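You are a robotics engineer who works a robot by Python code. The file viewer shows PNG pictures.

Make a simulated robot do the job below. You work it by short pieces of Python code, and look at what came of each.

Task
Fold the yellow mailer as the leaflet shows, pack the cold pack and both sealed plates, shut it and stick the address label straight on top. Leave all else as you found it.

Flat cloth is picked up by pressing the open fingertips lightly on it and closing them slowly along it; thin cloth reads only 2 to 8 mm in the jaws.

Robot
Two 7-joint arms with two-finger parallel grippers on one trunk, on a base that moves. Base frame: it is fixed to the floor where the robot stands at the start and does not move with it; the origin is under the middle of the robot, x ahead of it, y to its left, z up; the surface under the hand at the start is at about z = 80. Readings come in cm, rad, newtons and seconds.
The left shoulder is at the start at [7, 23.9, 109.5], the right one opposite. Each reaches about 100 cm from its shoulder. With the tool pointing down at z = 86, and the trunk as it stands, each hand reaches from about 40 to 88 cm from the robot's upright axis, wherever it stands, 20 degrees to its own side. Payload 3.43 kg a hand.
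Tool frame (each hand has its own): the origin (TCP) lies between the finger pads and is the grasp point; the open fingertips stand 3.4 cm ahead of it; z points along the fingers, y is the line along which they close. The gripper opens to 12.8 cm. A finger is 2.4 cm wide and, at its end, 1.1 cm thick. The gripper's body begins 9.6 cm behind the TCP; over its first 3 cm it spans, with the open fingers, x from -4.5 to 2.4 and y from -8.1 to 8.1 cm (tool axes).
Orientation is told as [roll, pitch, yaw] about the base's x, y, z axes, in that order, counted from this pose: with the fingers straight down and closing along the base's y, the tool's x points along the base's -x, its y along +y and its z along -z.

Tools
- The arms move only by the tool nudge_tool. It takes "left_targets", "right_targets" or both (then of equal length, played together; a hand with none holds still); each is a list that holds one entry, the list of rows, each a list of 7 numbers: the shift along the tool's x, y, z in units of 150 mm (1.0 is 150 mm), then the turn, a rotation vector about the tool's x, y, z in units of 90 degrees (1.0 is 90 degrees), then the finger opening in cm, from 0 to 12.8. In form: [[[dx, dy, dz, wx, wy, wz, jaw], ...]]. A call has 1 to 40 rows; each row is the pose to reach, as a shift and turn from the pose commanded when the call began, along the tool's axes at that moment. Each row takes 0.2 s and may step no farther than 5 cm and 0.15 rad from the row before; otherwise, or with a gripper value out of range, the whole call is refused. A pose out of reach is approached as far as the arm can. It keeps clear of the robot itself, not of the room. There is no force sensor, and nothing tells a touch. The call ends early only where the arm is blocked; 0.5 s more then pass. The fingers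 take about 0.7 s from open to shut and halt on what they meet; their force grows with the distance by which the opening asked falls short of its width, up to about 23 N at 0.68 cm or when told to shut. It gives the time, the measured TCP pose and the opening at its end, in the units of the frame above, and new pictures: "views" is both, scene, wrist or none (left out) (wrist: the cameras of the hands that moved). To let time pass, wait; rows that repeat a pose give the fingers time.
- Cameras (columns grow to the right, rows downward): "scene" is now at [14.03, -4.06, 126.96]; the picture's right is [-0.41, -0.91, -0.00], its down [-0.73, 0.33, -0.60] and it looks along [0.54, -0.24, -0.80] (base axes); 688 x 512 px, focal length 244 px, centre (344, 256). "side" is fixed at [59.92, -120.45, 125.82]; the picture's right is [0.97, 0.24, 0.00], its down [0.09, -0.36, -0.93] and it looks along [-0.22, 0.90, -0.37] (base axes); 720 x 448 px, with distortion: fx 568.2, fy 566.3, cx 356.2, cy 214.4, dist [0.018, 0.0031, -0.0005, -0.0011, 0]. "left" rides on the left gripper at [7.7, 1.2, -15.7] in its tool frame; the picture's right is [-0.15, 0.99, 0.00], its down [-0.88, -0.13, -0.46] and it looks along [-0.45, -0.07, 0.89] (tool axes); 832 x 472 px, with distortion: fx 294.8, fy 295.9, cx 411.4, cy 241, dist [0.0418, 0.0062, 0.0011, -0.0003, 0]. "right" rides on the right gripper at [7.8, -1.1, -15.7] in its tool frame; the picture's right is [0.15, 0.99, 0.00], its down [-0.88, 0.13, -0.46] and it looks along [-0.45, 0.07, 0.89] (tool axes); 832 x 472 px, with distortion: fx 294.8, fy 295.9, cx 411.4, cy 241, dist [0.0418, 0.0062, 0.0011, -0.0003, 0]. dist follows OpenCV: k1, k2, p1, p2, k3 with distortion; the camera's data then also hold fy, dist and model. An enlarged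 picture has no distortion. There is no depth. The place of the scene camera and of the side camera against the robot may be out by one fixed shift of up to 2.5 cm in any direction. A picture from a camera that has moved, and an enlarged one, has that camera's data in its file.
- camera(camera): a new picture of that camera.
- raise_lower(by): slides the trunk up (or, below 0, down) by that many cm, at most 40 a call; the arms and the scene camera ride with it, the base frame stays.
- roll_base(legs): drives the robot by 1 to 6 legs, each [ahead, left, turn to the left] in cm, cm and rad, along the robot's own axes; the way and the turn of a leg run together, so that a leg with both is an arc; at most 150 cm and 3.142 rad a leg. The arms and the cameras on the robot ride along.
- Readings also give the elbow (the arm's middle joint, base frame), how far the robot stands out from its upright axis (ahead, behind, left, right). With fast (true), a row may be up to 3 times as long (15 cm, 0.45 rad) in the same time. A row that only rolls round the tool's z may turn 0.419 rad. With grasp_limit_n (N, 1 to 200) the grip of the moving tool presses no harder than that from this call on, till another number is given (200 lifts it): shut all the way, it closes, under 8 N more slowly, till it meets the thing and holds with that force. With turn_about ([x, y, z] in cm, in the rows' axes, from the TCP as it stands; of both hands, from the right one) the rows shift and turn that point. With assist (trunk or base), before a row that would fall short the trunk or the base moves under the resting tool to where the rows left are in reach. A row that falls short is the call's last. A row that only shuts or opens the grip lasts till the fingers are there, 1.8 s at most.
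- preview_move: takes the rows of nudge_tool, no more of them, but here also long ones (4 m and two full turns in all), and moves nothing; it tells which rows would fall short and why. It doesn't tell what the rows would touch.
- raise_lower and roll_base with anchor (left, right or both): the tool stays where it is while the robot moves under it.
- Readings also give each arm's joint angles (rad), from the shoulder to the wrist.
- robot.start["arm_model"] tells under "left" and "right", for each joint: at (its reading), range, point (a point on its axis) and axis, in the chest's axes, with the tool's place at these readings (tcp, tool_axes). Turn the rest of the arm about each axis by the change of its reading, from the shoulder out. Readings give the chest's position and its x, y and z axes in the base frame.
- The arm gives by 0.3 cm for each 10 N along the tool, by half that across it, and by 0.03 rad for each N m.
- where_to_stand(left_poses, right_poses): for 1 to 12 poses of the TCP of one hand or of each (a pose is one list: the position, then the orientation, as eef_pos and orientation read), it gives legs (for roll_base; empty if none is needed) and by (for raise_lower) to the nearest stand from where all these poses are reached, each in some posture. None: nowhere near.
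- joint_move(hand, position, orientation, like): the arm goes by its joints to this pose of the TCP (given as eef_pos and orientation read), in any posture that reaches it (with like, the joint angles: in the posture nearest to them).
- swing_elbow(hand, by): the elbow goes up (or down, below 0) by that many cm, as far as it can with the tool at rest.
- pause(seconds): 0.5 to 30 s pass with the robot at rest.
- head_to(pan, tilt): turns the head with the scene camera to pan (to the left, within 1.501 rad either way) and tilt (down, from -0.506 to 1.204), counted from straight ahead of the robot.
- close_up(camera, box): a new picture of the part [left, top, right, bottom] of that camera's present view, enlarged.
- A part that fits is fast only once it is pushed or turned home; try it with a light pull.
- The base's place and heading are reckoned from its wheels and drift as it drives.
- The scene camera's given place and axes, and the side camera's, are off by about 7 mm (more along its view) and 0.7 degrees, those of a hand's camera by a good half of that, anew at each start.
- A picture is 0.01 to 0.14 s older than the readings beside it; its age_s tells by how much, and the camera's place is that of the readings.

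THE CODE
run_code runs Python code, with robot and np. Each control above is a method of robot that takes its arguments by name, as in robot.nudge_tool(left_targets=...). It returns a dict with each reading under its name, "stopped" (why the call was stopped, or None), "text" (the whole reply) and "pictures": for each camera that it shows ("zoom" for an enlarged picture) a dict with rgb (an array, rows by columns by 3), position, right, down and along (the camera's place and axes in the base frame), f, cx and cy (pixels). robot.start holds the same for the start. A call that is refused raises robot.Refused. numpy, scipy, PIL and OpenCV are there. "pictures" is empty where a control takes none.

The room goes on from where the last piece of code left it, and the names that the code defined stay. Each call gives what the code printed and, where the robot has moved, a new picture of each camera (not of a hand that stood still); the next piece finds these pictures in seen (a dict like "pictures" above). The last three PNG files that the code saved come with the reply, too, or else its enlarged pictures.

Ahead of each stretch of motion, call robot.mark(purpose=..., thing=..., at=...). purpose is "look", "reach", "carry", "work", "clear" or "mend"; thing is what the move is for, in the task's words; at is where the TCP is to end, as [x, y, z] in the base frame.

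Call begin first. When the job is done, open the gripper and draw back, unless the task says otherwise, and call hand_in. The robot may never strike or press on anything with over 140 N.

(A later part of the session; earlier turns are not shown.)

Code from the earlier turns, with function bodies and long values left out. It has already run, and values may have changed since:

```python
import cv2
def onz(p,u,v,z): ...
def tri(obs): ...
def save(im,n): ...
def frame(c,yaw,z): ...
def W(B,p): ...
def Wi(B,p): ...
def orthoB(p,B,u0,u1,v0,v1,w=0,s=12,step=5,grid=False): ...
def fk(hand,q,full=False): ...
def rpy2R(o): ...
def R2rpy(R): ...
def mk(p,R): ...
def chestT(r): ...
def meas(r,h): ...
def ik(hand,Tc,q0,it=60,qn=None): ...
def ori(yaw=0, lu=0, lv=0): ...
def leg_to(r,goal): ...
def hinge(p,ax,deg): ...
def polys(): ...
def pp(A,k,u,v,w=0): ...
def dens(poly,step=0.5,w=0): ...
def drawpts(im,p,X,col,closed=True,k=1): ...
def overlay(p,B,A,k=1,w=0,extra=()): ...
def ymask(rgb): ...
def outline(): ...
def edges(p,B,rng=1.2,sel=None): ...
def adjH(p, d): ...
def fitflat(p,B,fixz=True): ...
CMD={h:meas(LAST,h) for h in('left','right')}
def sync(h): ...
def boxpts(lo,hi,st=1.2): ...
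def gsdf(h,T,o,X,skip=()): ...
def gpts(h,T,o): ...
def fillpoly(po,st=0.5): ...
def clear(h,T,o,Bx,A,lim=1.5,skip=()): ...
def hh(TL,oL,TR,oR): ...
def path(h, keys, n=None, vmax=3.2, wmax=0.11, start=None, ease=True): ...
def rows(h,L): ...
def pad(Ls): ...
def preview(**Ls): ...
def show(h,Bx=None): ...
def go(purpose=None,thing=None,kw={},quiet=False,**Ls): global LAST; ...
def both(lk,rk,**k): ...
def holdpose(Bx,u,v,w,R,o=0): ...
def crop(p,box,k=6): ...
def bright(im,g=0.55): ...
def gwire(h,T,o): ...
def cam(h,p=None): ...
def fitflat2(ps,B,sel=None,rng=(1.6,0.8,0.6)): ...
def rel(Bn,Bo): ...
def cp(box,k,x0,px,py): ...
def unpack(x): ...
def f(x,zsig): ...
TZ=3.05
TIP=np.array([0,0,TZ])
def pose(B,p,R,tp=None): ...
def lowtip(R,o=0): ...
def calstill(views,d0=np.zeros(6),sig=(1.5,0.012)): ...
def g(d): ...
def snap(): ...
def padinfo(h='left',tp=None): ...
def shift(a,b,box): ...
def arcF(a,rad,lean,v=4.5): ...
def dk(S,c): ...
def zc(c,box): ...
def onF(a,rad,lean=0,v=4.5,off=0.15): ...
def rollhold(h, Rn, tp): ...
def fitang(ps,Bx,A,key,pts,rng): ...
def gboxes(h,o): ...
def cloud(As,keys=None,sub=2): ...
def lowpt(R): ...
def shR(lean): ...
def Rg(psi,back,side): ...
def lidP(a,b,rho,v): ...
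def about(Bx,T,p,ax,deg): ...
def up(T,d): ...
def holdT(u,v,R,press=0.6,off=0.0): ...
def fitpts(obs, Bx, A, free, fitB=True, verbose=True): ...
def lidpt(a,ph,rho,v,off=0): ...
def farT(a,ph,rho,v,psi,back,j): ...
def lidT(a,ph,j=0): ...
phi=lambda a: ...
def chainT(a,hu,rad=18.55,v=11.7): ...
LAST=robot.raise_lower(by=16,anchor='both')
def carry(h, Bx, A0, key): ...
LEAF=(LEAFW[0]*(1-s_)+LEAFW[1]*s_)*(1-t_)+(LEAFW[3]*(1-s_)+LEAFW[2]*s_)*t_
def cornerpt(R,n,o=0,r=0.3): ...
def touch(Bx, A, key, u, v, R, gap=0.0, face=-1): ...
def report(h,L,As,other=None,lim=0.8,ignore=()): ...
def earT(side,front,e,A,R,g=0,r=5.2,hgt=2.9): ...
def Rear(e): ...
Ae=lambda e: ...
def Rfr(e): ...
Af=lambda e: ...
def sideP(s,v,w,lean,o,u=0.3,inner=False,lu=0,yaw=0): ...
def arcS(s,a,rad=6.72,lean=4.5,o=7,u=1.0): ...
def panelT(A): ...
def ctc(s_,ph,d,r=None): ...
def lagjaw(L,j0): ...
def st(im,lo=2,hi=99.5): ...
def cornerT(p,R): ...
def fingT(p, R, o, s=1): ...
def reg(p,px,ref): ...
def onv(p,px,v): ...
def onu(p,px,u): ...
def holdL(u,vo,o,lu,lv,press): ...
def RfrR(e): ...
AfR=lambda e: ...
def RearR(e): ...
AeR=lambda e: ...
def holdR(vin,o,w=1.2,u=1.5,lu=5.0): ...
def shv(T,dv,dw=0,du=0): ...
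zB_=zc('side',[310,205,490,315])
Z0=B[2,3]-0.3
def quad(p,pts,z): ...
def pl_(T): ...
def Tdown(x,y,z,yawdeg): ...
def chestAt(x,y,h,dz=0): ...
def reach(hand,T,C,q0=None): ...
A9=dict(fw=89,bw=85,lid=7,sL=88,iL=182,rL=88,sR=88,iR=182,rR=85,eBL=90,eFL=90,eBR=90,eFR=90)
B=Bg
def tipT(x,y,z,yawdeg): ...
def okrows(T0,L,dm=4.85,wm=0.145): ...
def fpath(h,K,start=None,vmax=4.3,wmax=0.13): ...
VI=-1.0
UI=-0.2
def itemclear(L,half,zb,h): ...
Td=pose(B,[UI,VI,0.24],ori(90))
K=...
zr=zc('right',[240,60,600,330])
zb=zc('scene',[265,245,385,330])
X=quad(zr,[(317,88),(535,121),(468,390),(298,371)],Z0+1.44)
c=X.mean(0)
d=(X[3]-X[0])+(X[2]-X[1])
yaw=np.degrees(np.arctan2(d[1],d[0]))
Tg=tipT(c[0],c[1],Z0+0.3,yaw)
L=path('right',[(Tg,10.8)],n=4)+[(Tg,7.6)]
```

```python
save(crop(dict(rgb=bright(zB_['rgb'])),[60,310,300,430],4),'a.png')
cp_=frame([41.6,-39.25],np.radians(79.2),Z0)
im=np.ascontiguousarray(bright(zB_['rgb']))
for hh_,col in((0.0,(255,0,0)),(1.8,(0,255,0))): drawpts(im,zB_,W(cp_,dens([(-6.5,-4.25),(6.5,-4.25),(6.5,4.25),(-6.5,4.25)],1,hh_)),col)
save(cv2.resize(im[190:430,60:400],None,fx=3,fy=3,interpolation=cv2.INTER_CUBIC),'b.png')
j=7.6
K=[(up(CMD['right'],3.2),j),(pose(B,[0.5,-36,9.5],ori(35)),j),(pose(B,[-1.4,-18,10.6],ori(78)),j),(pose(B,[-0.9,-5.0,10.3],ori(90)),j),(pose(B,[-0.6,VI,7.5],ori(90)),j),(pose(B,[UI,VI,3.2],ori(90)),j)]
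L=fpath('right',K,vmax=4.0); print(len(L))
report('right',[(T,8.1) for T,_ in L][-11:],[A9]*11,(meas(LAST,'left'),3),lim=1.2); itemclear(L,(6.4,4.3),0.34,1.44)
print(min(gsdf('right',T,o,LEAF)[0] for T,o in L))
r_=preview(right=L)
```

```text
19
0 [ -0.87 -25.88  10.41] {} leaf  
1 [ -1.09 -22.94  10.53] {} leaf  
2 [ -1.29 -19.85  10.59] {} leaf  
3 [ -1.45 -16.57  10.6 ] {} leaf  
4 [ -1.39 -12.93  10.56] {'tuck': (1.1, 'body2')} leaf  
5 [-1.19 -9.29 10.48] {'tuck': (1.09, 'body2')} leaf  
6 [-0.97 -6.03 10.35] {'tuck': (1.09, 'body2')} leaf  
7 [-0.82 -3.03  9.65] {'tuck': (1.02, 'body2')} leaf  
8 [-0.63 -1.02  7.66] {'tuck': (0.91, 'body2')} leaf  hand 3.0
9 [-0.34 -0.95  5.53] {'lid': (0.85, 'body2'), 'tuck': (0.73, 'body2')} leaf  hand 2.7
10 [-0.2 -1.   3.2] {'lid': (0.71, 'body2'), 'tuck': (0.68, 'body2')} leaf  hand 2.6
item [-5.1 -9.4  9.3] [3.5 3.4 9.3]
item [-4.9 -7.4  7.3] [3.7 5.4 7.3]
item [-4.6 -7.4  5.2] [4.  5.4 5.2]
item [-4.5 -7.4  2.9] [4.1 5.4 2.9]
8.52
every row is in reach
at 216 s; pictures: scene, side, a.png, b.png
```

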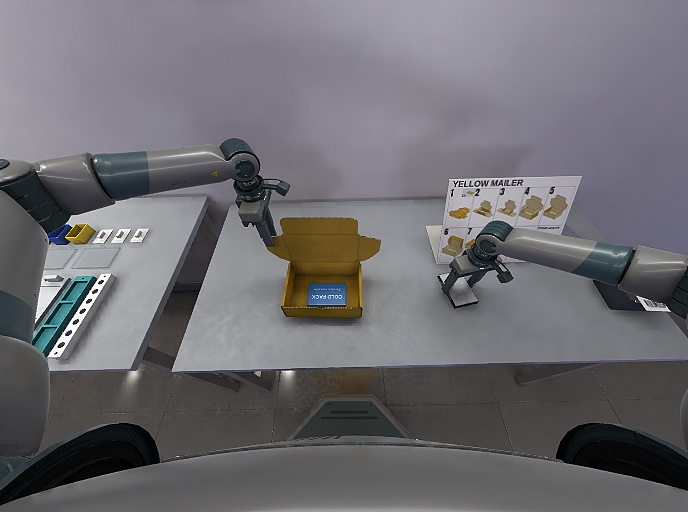

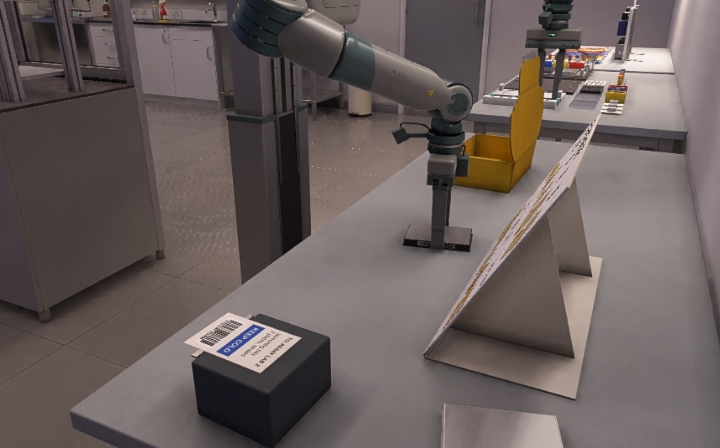

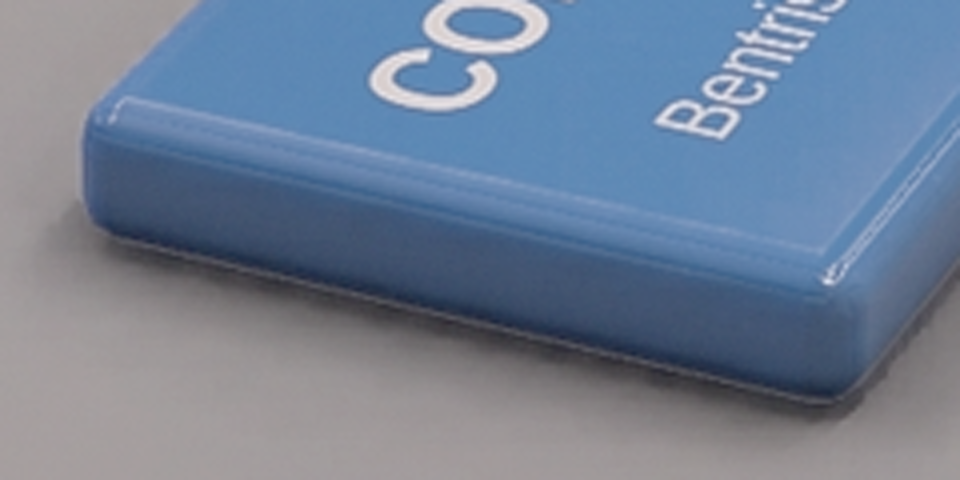

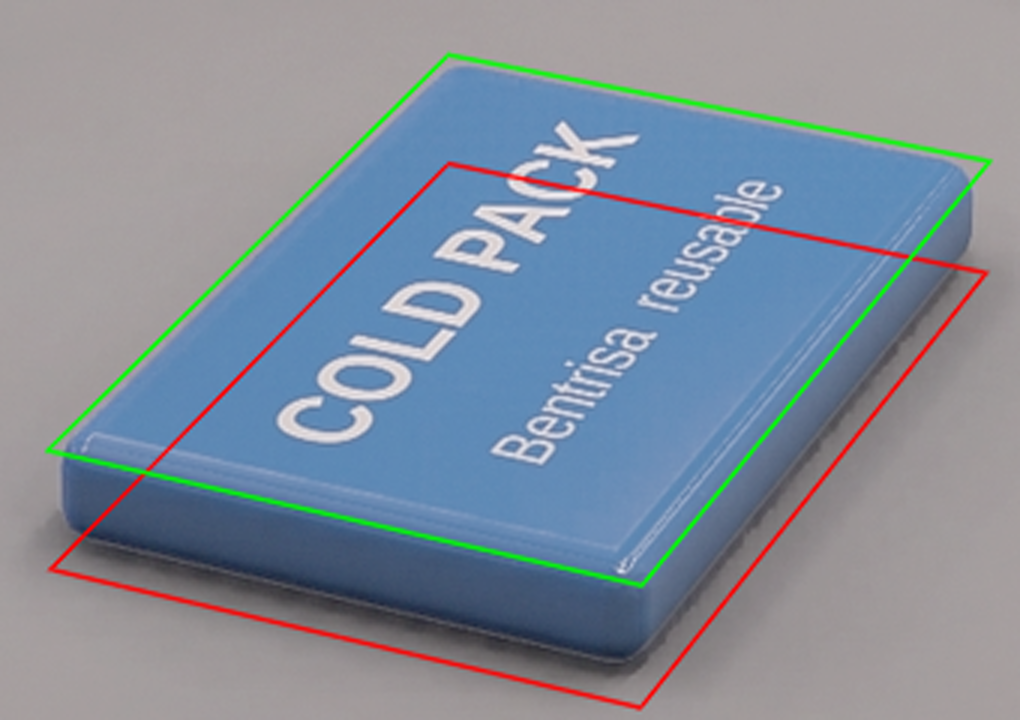

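```python
Td=pose(B,[UI,VI,1.85],ori(90))
r=go('carry','sealed plate (first)',right=L+[(up(Td,0.5),j),(Td,j)])
zr=zc('right',[240,40,600,330]); save(bright(zr['rgb'],0.7),'a.png')
```

```text
t 221.0 rows 21 chest z 137.07
right tip(box) [-0.17 -0.78  1.93] meas-cmd [0.03 0.22 0.08] rot [-0.11 -0.23 -0.04] jaw 8.03 q [ 1.1   0.1  -1.7   1.51  1.1  -1.38 -0.08]
at 221 s; pictures: scene, right, side, a.png
```

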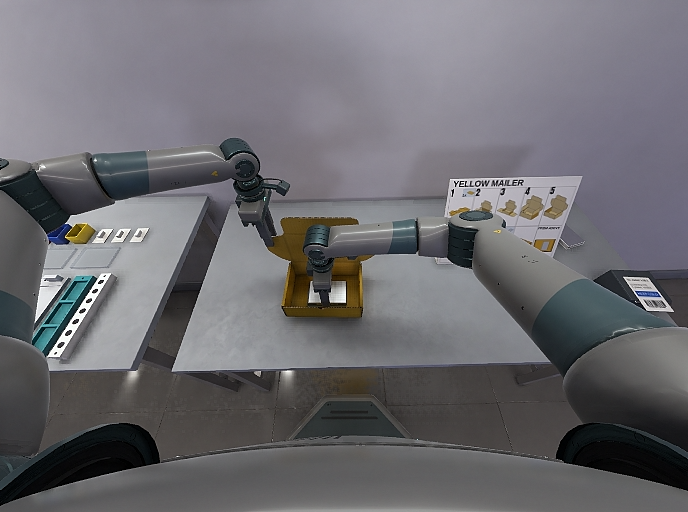

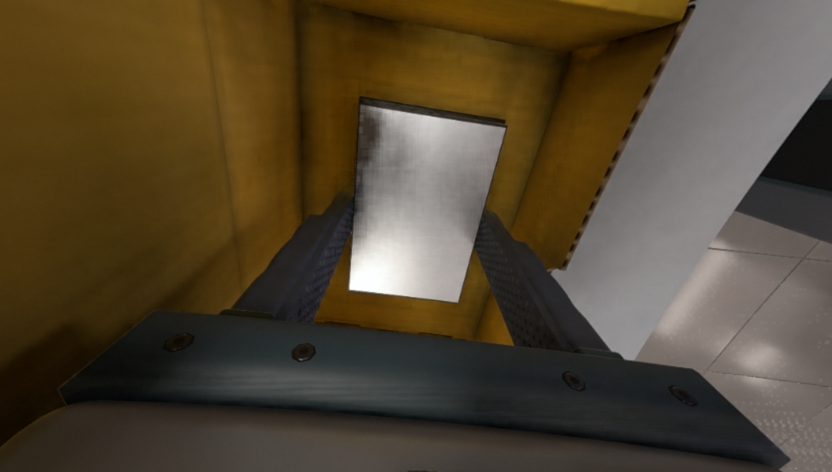

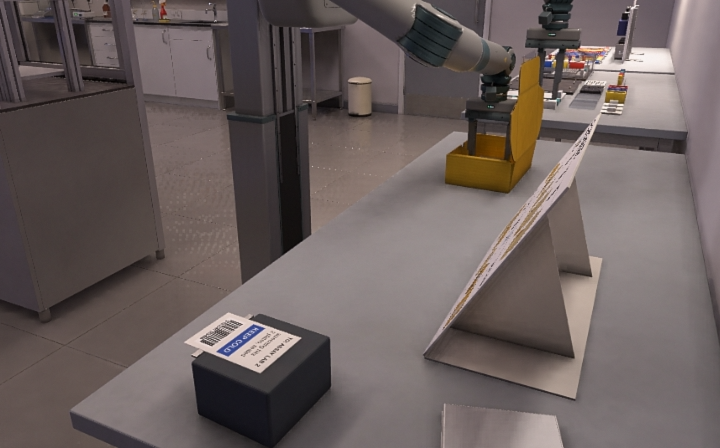

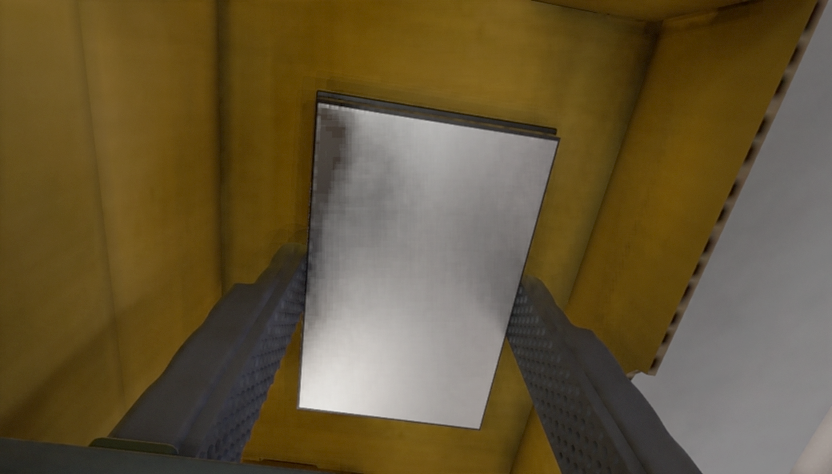

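```python
Sb=snap(); ps=dk(Sb,'scene')
z=zc('scene',[440,340,688,470]); save(bright(z['rgb'],0.6),'a.png')
for px in((523,383),(556,362),(268,388),(232,380),(322,398),(372,396),(408,437),(293,437)): print(px,onz(ps,*px,0)[:2])
x0,y0,h0=LAST['robot x, y, heading']; Cnow=chestT(LAST); Crel=np.linalg.inv(frame([x0,y0],h0,0))@Cnow
P2=Tdown(63.1,-70.6,83.7,4.6); print(Wi(B,P2[:3,3]))
def armpts(hand,q,C):
    T,pts,ax=fk(hand,q,True); return W(C,pts)
for leg in((0,-42),(3,-40),(3,-45),(5,-38)):
    g=W(frame([x0,y0],h0,0),[leg[0],leg[1],0]); C=chestAt(g[0],g[1],h0)
    q,e,m,jn=reach('right',P2,C); ql,el,ml,jl=reach('left',meas(LAST,'left'),C); q2,e2,m2,j2=reach('right',up(P2,12),C)
    ap=Wi(B,armpts('right',q,C))
    print(leg,g[:2],'right',e,m,jn,e2,m2,'elbow',ap[3],'wrist',ap[5],'left',el,ml,jl)
```

```text
(523, 383) [ 18.97 -74.57]
(556, 362) [  24.21 -100.66]
(268, 388) [50.23 66.94]
(232, 380) [59.26 87.03]
(322, 398) [38.24 37.96]
(372, 396) [32.72 10.71]
(408, 437) [10.91 -1.79]
(293, 437) [24.56 55.63]
[ 26.72 -93.32   3.03]
(0, -42) [ -2.65 -10.76] right 2.2 0.12 4 0.0 0.51 elbow [ -5.73 -84.2   39.95] wrist [ 24.3  -92.72  26.93] left 0.0 0.65 6
(3, -40) [ 0.73 -9.51] right 0.3 0.09 4 0.0 0.65 elbow [ -2.98 -83.04  39.93] wrist [ 26.43 -93.23  26.69] left 0.0 0.66 6
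(3, -45) [ -0.43 -14.37] right 0.0 0.45 4 0.0 0.64 elbow [ -4.63 -91.88  39.2 ] wrist [ 26.73 -93.33  26.63] left 0.0 0.65 6
(5, -38) [ 3.15 -8.04] right 0.0 0.44 4 0.0 0.65 elbow [ -4.18 -88.42  39.45] wrist [ 26.73 -93.33  26.63] left 0.0 0.66 6
at 221 s; pictures: a.png
```

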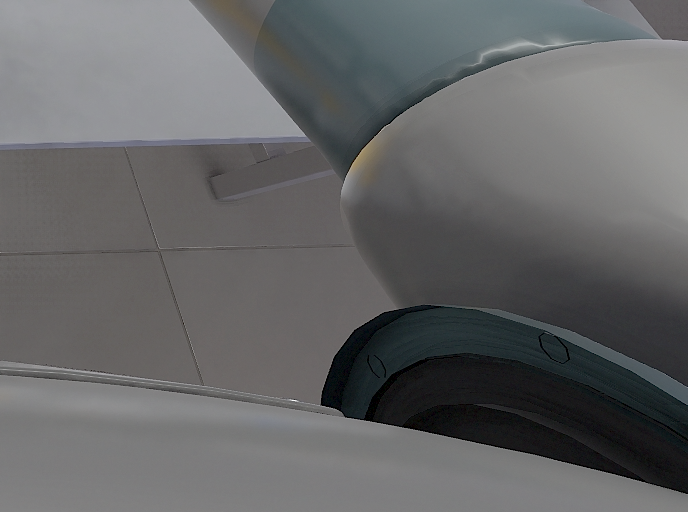

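```python
g=W(frame([x0,y0],h0,0),[5,-51,0]); C=chestAt(g[0],g[1],h0)
print(g,reach('right',P2,C)[1:],reach('left',meas(LAST,'left'),C)[1:])
Td2=up(Td,-0.15)
K=[(pose(B,[-0.5,VI,6.2],ori(90)),10),(pose(B,[-1.2,-3.0,10.2],ori(88)),10),(pose(B,[-2.0,-19,11.8],ori(62)),10.5),(pose(B,[-2.0,-34,12.5],ori(30)),11.2)]
L=[(Td2,7.6),(Td2,9.8)]+fpath('right',K,start=(Td2,9.8),vmax=4.0)
report('right',L[:10],[A9]*10,(meas(LAST,'left'),3),lim=0.7)
# sweep of the hand during the drive
Tend=L[-1][0]; dv=np.r_[g[:2]-[x0,y0],0]
print('leaf',min(gsdf('right',mk(Tend[:3,3]+dv*s,Tend[:3,:3]),11.2,LEAF)[0] for s in np.linspace(0,1,12)),'end tip',W(Tend,TIP)+dv,Wi(B,W(Tend,TIP)+dv))
r=go('clear','sealed plate (first)',right=L)
zb=zc('scene',[265,245,385,330]); save(overlay(zb,B,A9),'b.png')
```

```text
[  0.11 -20.68   0.  ] (0.0, 0.78, 4) (0.0, 0.65, 6)
0 [-0.2 -1.   1.7] {} leaf  hand 2.9
1 [-0.2 -1.   1.7] {} leaf  hand 2.9
2 [-0.3  -0.96  4.  ] {} leaf  hand 2.7
3 [-0.55 -1.05  6.67] {} leaf  hand 3.0
4 [-1.07 -2.48  9.81] {} leaf  
5 [-1.5  -4.82 10.67] {} leaf  
6 [-1.76 -8.37 11.15] {} leaf  
7 [ -1.89 -12.67  11.46] {} leaf  
8 [ -1.96 -16.99  11.69] {} leaf  
9 [ -2.03 -20.69  11.91] {} leaf  
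leaf 11.94 end tip [ 42.12 -56.93  93.17] [  3.11 -84.99  12.5 ]
t 224.7 rows 15 chest z 137.28
right tip(box) [ -2.01 -33.83  12.44] meas-cmd [-0.01  0.17 -0.06] rot [-0.35 -0.07  0.09] jaw 11.17 q [ 1.12  0.89 -1.5   2.07  1.18 -1.47  0.67]
at 225 s; pictures: scene, right, side, b.png
```

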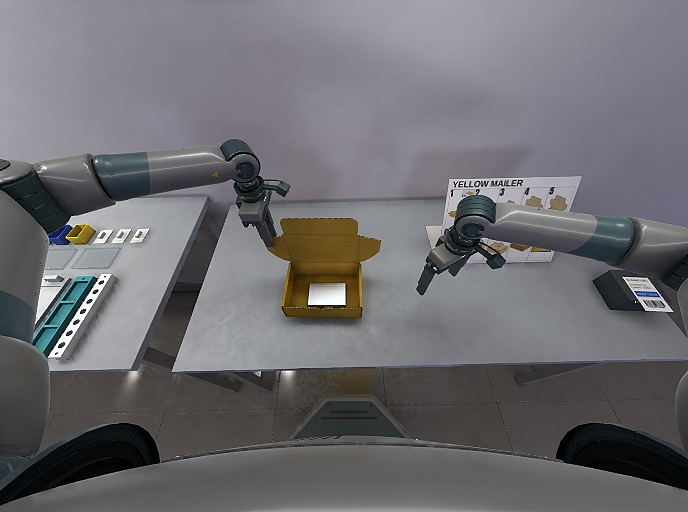

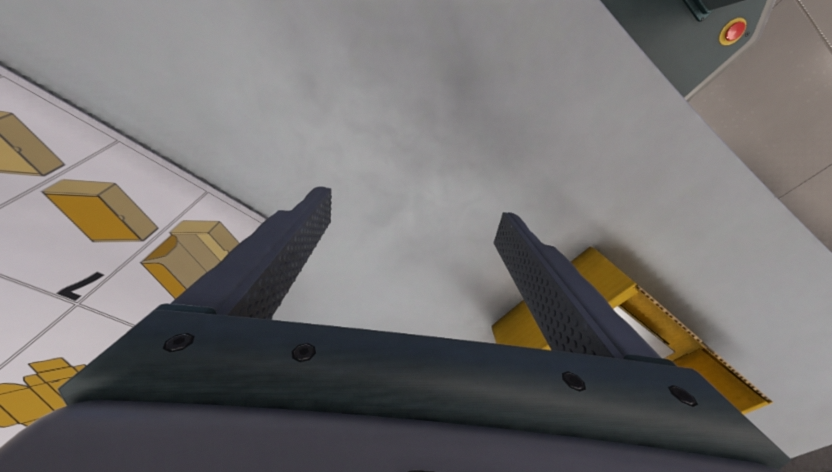

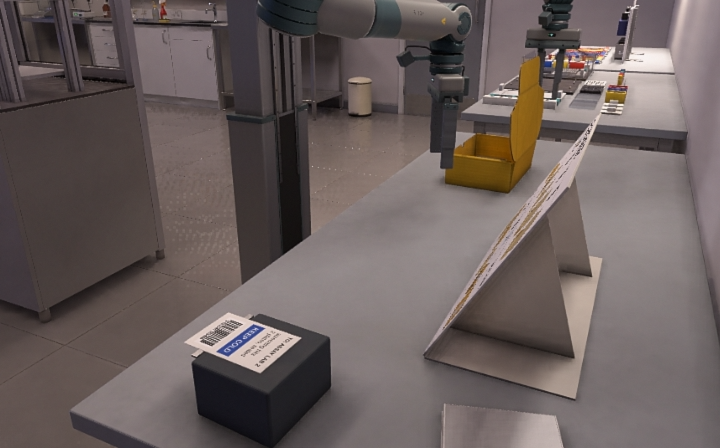

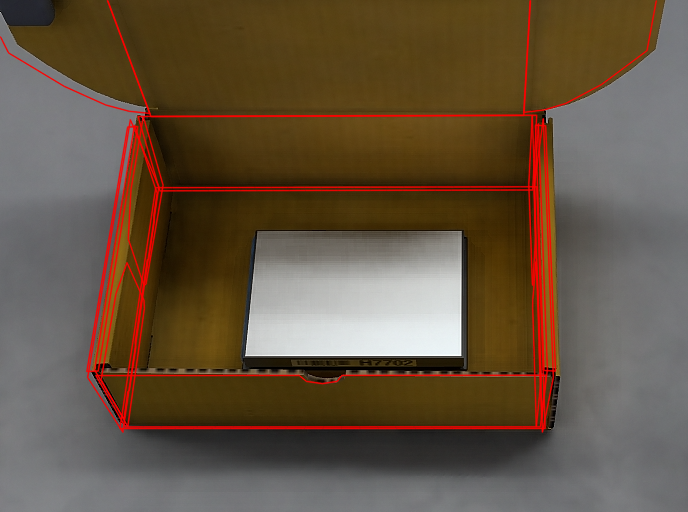

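```python
SL0=snap(); HOME=(x0,y0,h0)
robot.mark(purpose='reach',thing='sealed plate (second)',at=[42.1,-56.9,96.2])
r=robot.roll_base(legs=[[5,-51,0]],anchor='left'); LAST=r; print(r['text'])
sync('left'); sync('right')
Sb=snap(); save(np.vstack([SL0['left']['rgb'],Sb['left']['rgb']]),'a.png')
```

```text
time: 235.3
left_eef_pos: [72.0, 38.69, 101.6]
left_orientation: [0.005, 0.003, 1.332]
left_opening: 3.04
left_joint angles: [1.393, 1.203, -1.665, 0.946, -1.468, 1.321, -1.843]
left_elbow: [39.15, 34.12, 132.9]
right_eef_pos: [42.34, -57.11, 96.27]
right_orientation: [-0.005, 0.002, 0.288]
right_opening: 11.17
right_joint angles: [1.127, 0.894, -1.496, 2.072, 1.19, -1.471, 0.668]
right_elbow: [20.22, -82.28, 124.6]
trunk travel left (down, up): [-85.1, 8.9]
robot x, y, heading: [0.34, -20.79, -0.229]
stands out: [62.8, 29.9, 79.4, 62.3]
chest position: [0.7, -20.91, 137.14]
chest axes: [[0.9732, -0.2298, -0.0034], [0.2298, 0.9732, -0.0012], [0.0036, 0.0004, 1.0]]
head pan, tilt: [-0.002, 0.948]
at 235 s; pictures: scene, right, left, side, a.png
```

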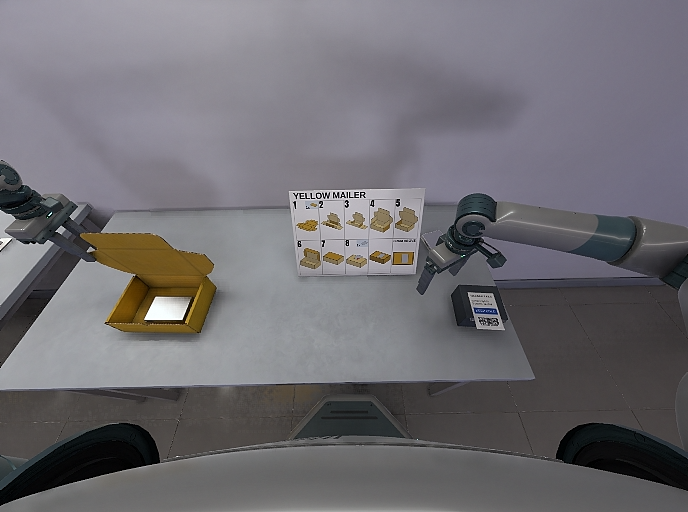

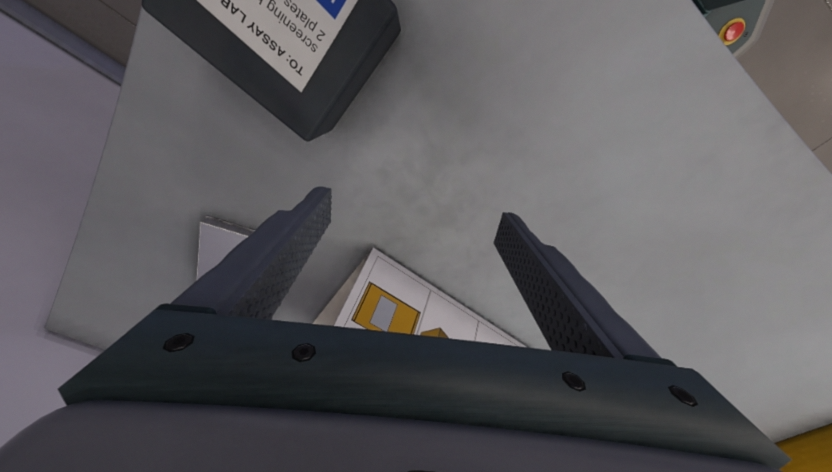

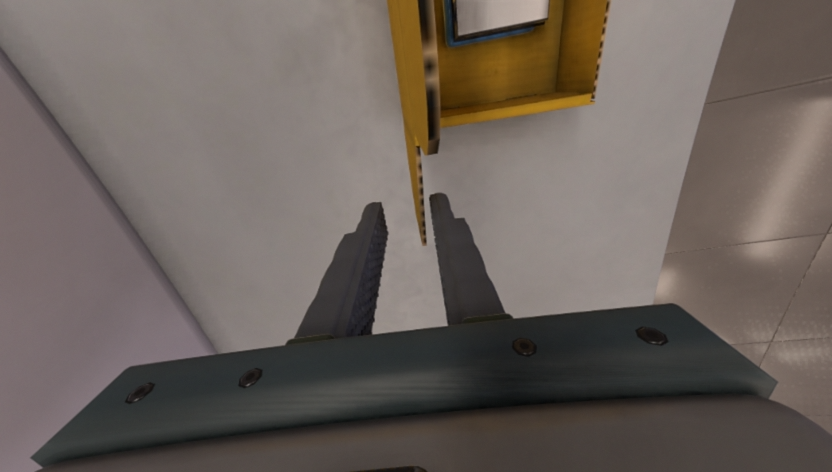

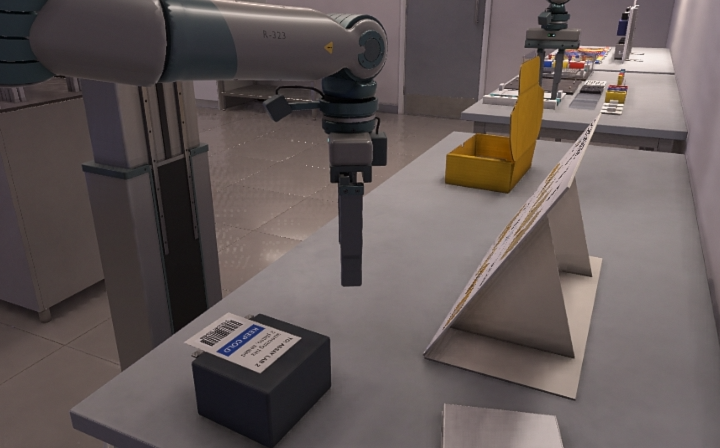

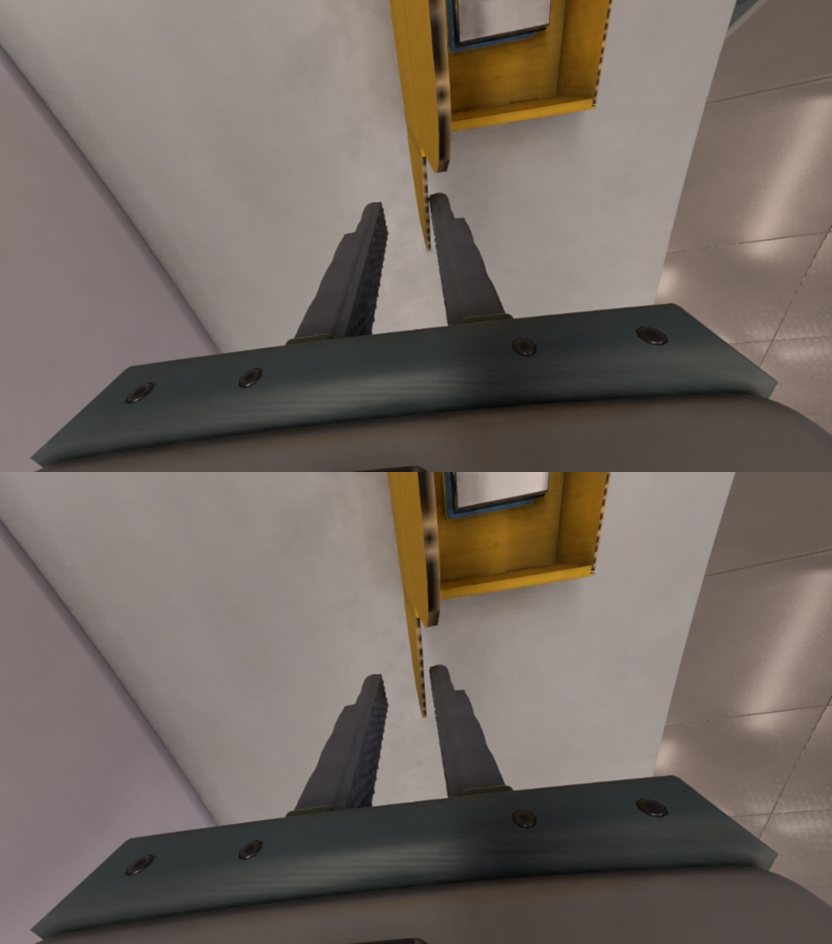

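```python
z1=zc('scene',[340,232,425,280]); z2=zc('scene',[435,272,525,342]); z3=zc('side',[170,290,350,448])
save(z1['rgb'],'a.png'); save(bright(z2['rgb'],0.7),'b.png'); save(bright(z3['rgb'],0.7),'c.png')
pr=dk(Sb,'right'); ps=dk(Sb,'scene')
print('plate2 near-right',onz(pr,200,221,Z0+1.44),'leaflet corner',onz(pr,373,247,Z0),onz(ps,419,277,Z0))
```

```text
plate2 near-right [ 56.5  -75.58  81.81] leaflet corner [ 52.53 -57.55  80.37] [ 51.26 -59.    80.37]
at 235 s; pictures: a.png, b.png, c.png
```

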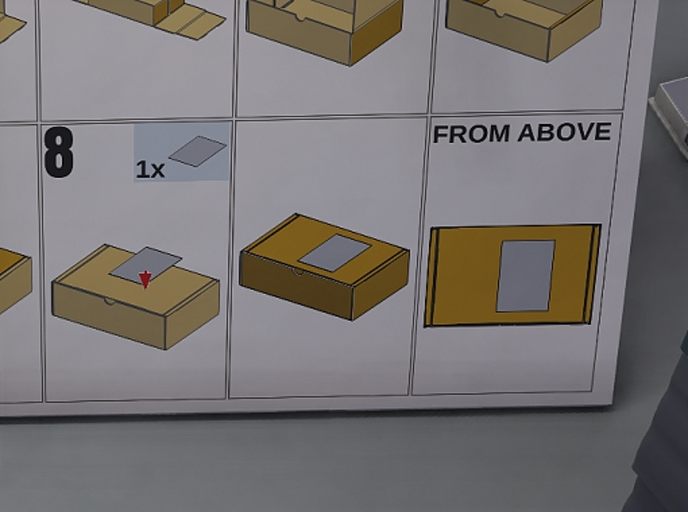

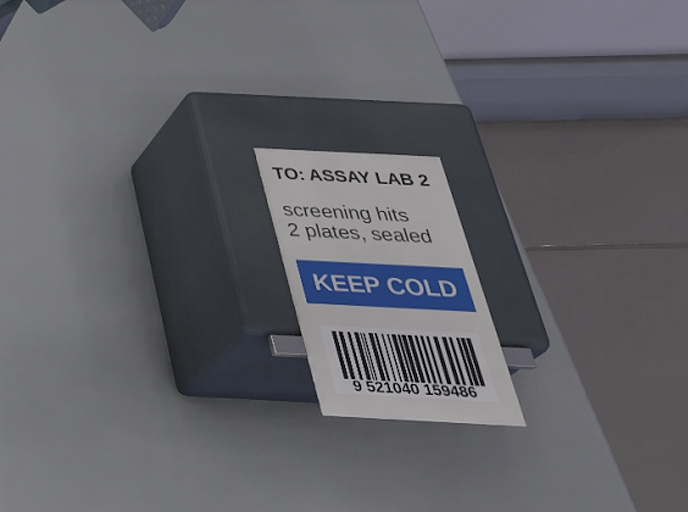

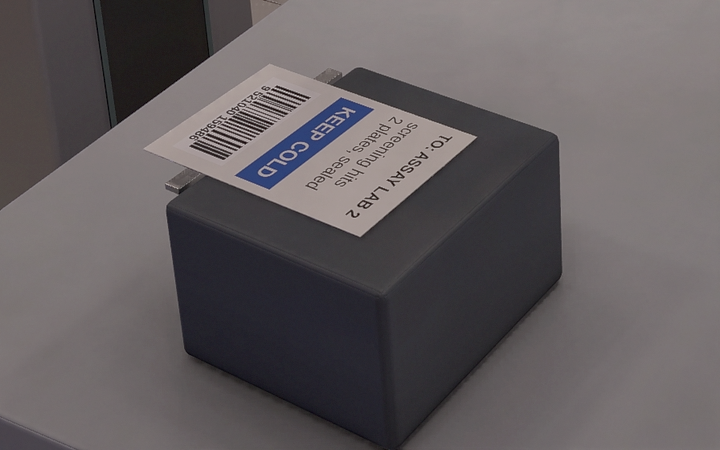

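```python
zLs,zLd=z2,z3
LEAF2=LEAF+np.array([-0.4,-1.0,0])
K=[(tipT(47.5,-67.5,92.5,10),10.8),(tipT(58,-71.3,89,5.5),10.8),(tipT(62.4,-71.0,Z0+3.6,4.6),10.8)]
L=fpath('right',K,vmax=3.6); print(len(L),[gsdf('right',T,o,LEAF2) for T,o in L])
r_=preview(right=L)
```

```text
10 [(13.42, 'tip'), (13.46, 'tip'), (11.84, 'tip'), (10.2, 'tip'), (8.1, 'tip'), (6.21, 'tip'), (4.89, 'body'), (3.94, 'body2'), (3.45, 'body2'), (3.39, 'body2')]
every row is in reach
at 235 s; pictures: scene, side
```

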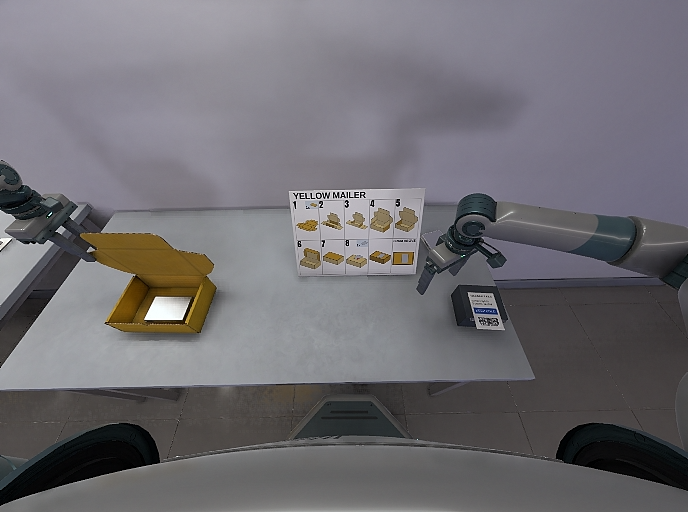

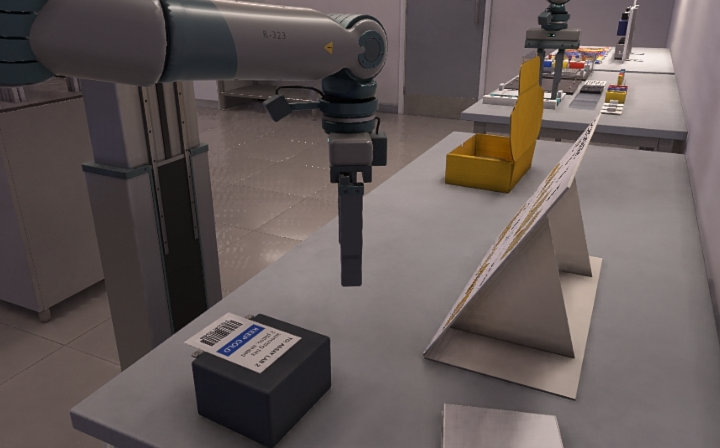

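```python
r=go('reach','sealed plate (second)',right=L)
zr=zc('right',[240,60,600,330]); save(bright(zr['rgb'],0.7),'a.png')
```

```text
t 237.9 rows 10 chest z 137.02
right tip(box) [ 26.08 -93.95   3.31] meas-cmd [-0.06 -0.07  0.01] rot [0.18 0.18 0.16] jaw 10.75 q [ 1.12  0.58 -1.42  0.99  1.31 -1.28  0.1 ]
at 238 s; pictures: scene, right, side, a.png
```

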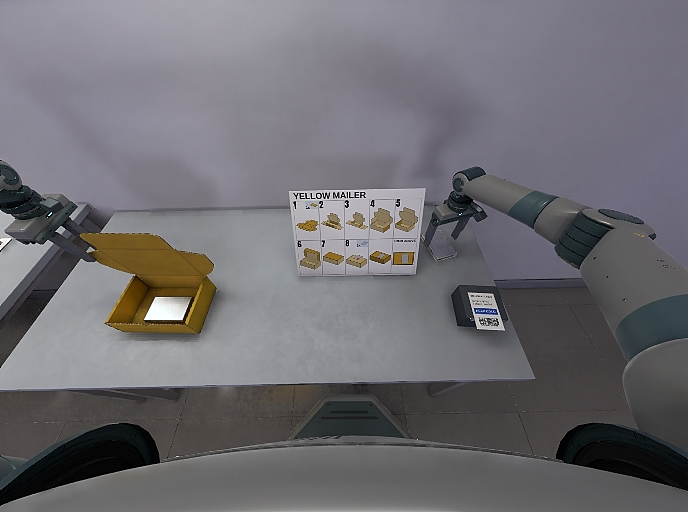

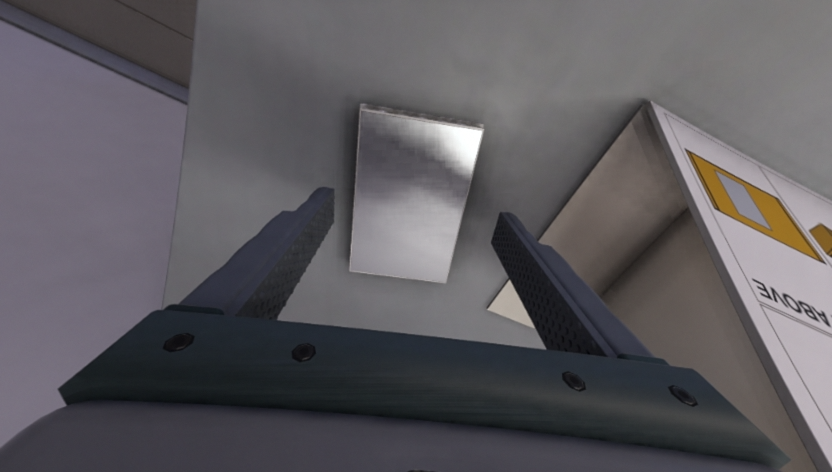

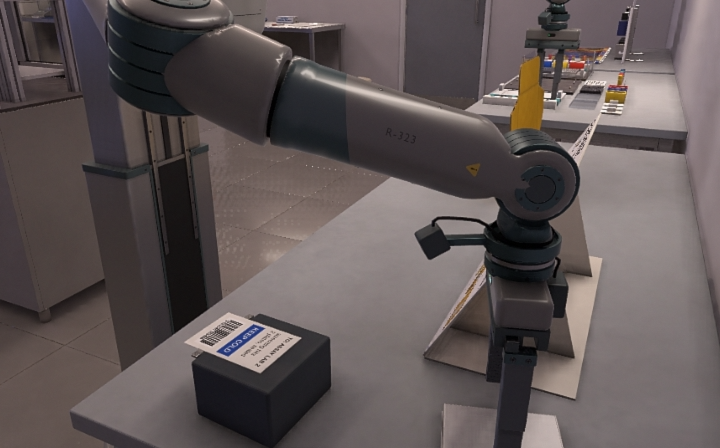

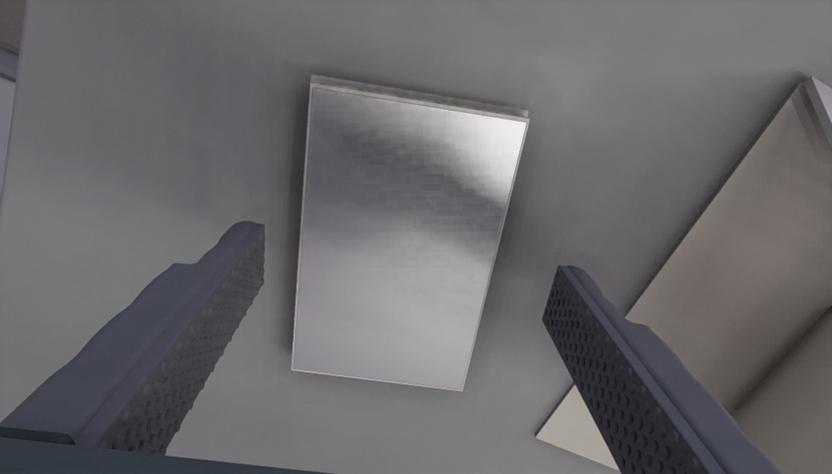

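```python
X=quad(zr,[(311,84),(529,119),(463,391),(291,371)],Z0+1.44)
c=X.mean(0); d=(X[3]-X[0])+(X[2]-X[1]); yaw=np.degrees(np.arctan2(d[1],d[0])); print(c,yaw,W(meas(LAST,'right'),TIP))
sync('right')
Tg=tipT(c[0],c[1],Z0+0.3,yaw)
L=path('right',[(Tg,10.5)],n=4)+[(Tg,7.6)]
r=go('reach','sealed plate (second)',right=L)
```

```text
[[56.87, -75.65], [56.23, -67.64], [68.49, -66.63], [69.18, -74.74]] c [ 62.69 -71.16] len [ 8.04 12.31  8.14 12.35] dir [  94.55    4.7   -85.12 -175.75]
[ 62.69 -71.16  81.81] 4.471348924412794 [ 62.32 -71.06  83.98]
t 240.2 rows 5 chest z 137.05
right tip(box) [ 26.73 -93.99  -0.05] meas-cmd [ 0.26 -0.03 -0.05] rot [-0.15 -0.29 -0.29] jaw 8.05 q [ 1.1   0.53 -1.45  0.87  1.32 -1.21  0.06]
at 240 s; pictures: scene, right, side
```

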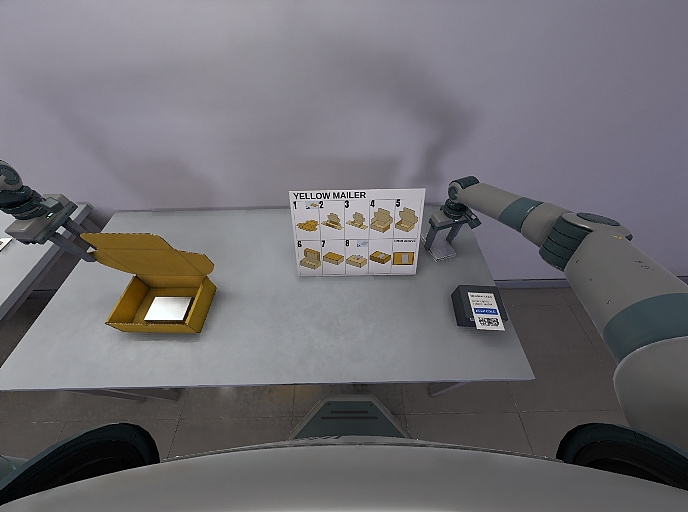

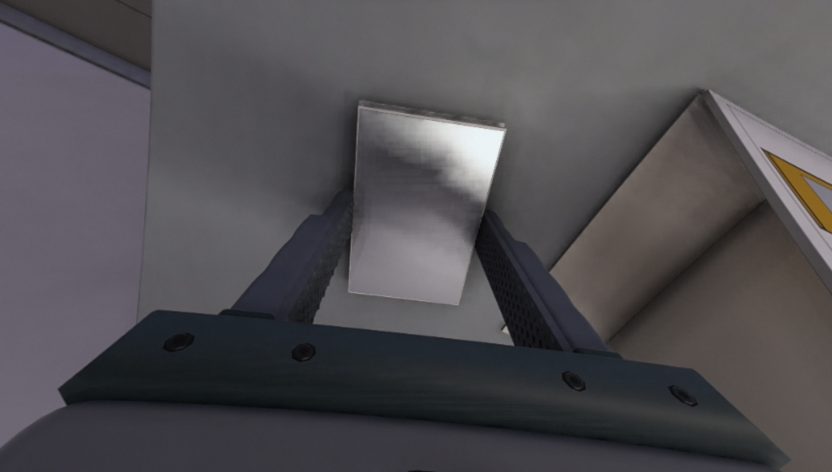

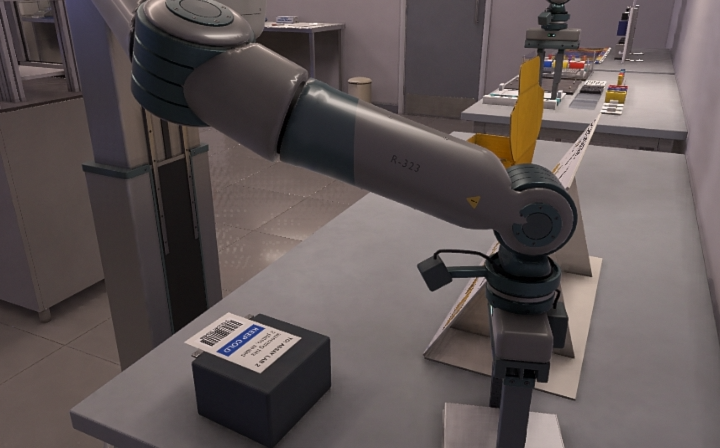

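```python
j=7.6
K=[(up(CMD['right'],3.0),j),(tipT(57.5,-71.5,90.5,6),j),(tipT(46.5,-66.5,93.5,18),j),(pose(B,[2.8,-81,12.8],ori(55)),j)]
L=fpath('right',K,vmax=3.8); print(len(L),min(gsdf('right',T,8.1,LEAF2)[0] for T,o in L))
from scipy.spatial import cKDTree
LT=cKDTree(LEAF2); pc=np.array([[a,b,TZ+0.25] for a in np.linspace(-6.4,6.4,7) for b in(-4.3,0,4.3)])
print('plate-leaflet',min(LT.query(W(T,pc))[0].min() for T,o in L),'low over dispenser',[round(float(W(T,pc)[:,2].min()),1) for T,o in L if W(T,pc)[:,0].min()<44])
r_=preview(right=L)
r=go('carry','sealed plate (second)',right=L)
Sdisp=snap()
lg=leg_to(LAST,HOME); print(lg)
Tend=meas(LAST,'right'); dv=np.r_[np.array(HOME[:2])-LAST['robot x, y, heading'][:2],0]
print('leaf',min(gsdf('right',mk(Tend[:3,3]+dv*s,Tend[:3,:3]),8.1,LEAF2)[0] for s in np.linspace(0,1,12)),min(LT.query(W(Tend,pc)+dv*s)[0].min() for s in np.linspace(0,1,12)),'end',Wi(B,W(Tend,TIP)+dv))
```

```text
13 3.42
plate-leaflet 5.819231214564734 low over dispenser [93.0, 93.2, 93.2, 93.2, 93.2, 93.2, 93.2]
every row is in reach
t 244.1 rows 13 chest z 137.3
right tip(box) [  2.81 -80.88  12.69] meas-cmd [ 0.01  0.12 -0.11] rot [ 0.05 -0.03 -0.28] jaw 8.05 q [ 1.15  0.81 -1.53  2.09  1.18 -1.48  0.34]
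[-5.072484538275763, 51.06534200060095, -0.0069999999999999785]
leaf 10.91 8.75379153834797 end [ -2.55 -29.85  12.69]
at 244 s; pictures: scene, right, side
```

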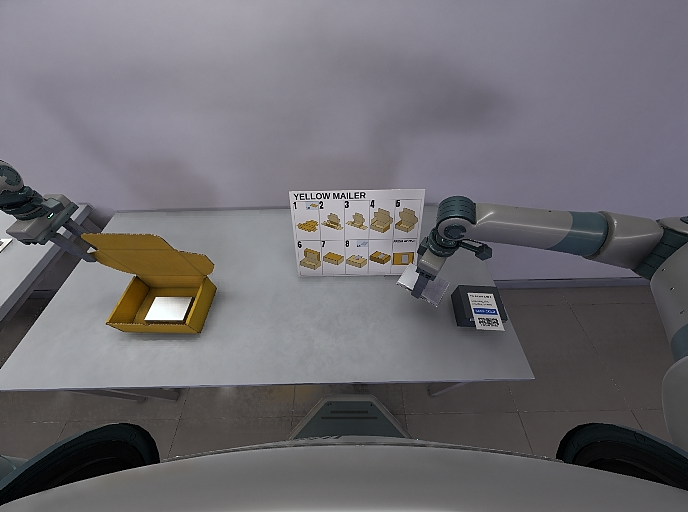

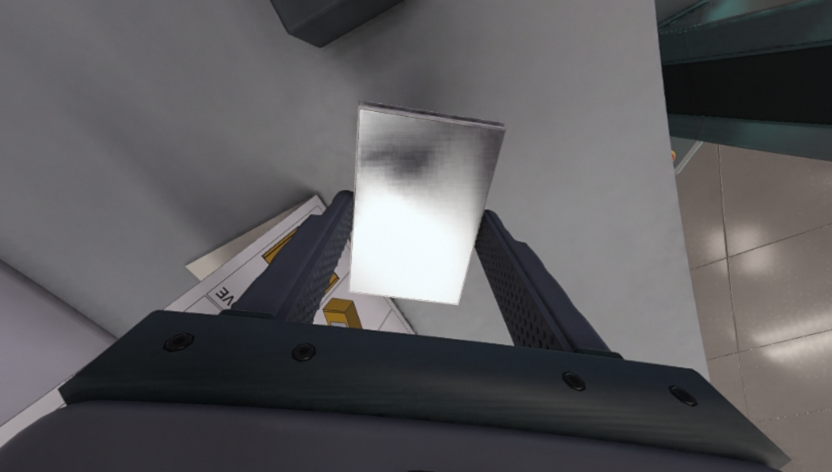

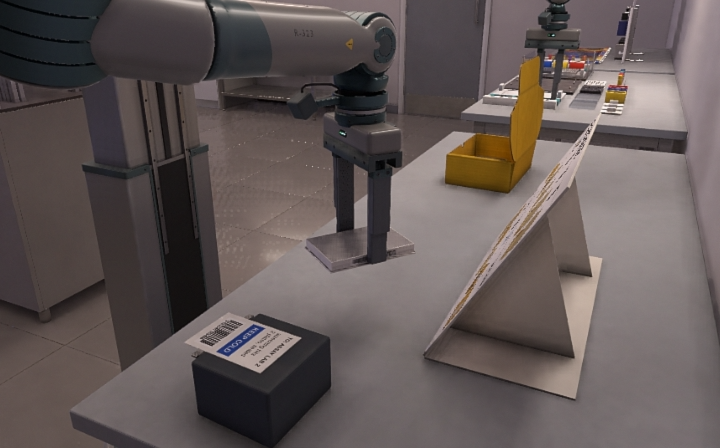

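```python
robot.mark(purpose='carry',thing='sealed plate (second)',at=[float(x) for x in np.round(Tend[:3,3]+dv,1)])
r=robot.roll_base(legs=[lg],anchor='left'); LAST=r; print(r['text'])
sync('left'); sync('right')
Sb=snap(); pl=dk(Sb,'left'); pr=dk(Sb,'right'); zb=zc('scene',[265,245,385,330])
save(np.vstack([overlay(dk(SL0,'left'),B,A9),overlay(pl,B,A9)]),'a.png'); save(overlay(zb,B,A9),'b.png')
```

```text
time: 255.0
left_eef_pos: [72.23, 39.73, 101.72]
left_orientation: [0.003, 0.0, 1.333]
left_opening: 3.04
left_joint angles: [1.422, 0.733, -1.674, 1.738, -1.716, 1.391, -0.548]
left_elbow: [58.7, 70.34, 132.22]
right_eef_pos: [49.74, -1.27, 96.32]
right_orientation: [0.001, -0.001, 0.71]
right_opening: 8.05
right_joint angles: [1.147, 0.808, -1.536, 2.084, 1.178, -1.478, 0.34]
right_elbow: [30.34, -28.56, 124.33]
trunk travel left (down, up): [-85.5, 8.5]
robot x, y, heading: [7.2, 30.93, -0.239]
stands out: [67.5, 29.9, 57.8, 59.7]
chest position: [7.95, 31.02, 137.44]
chest axes: [[0.9717, -0.2361, -0.004], [0.2361, 0.9717, 0.0002], [0.0038, -0.0012, 1.0]]
head pan, tilt: [-0.002, 0.948]
at 255 s; pictures: scene, right, left, side, a.png, b.png
```

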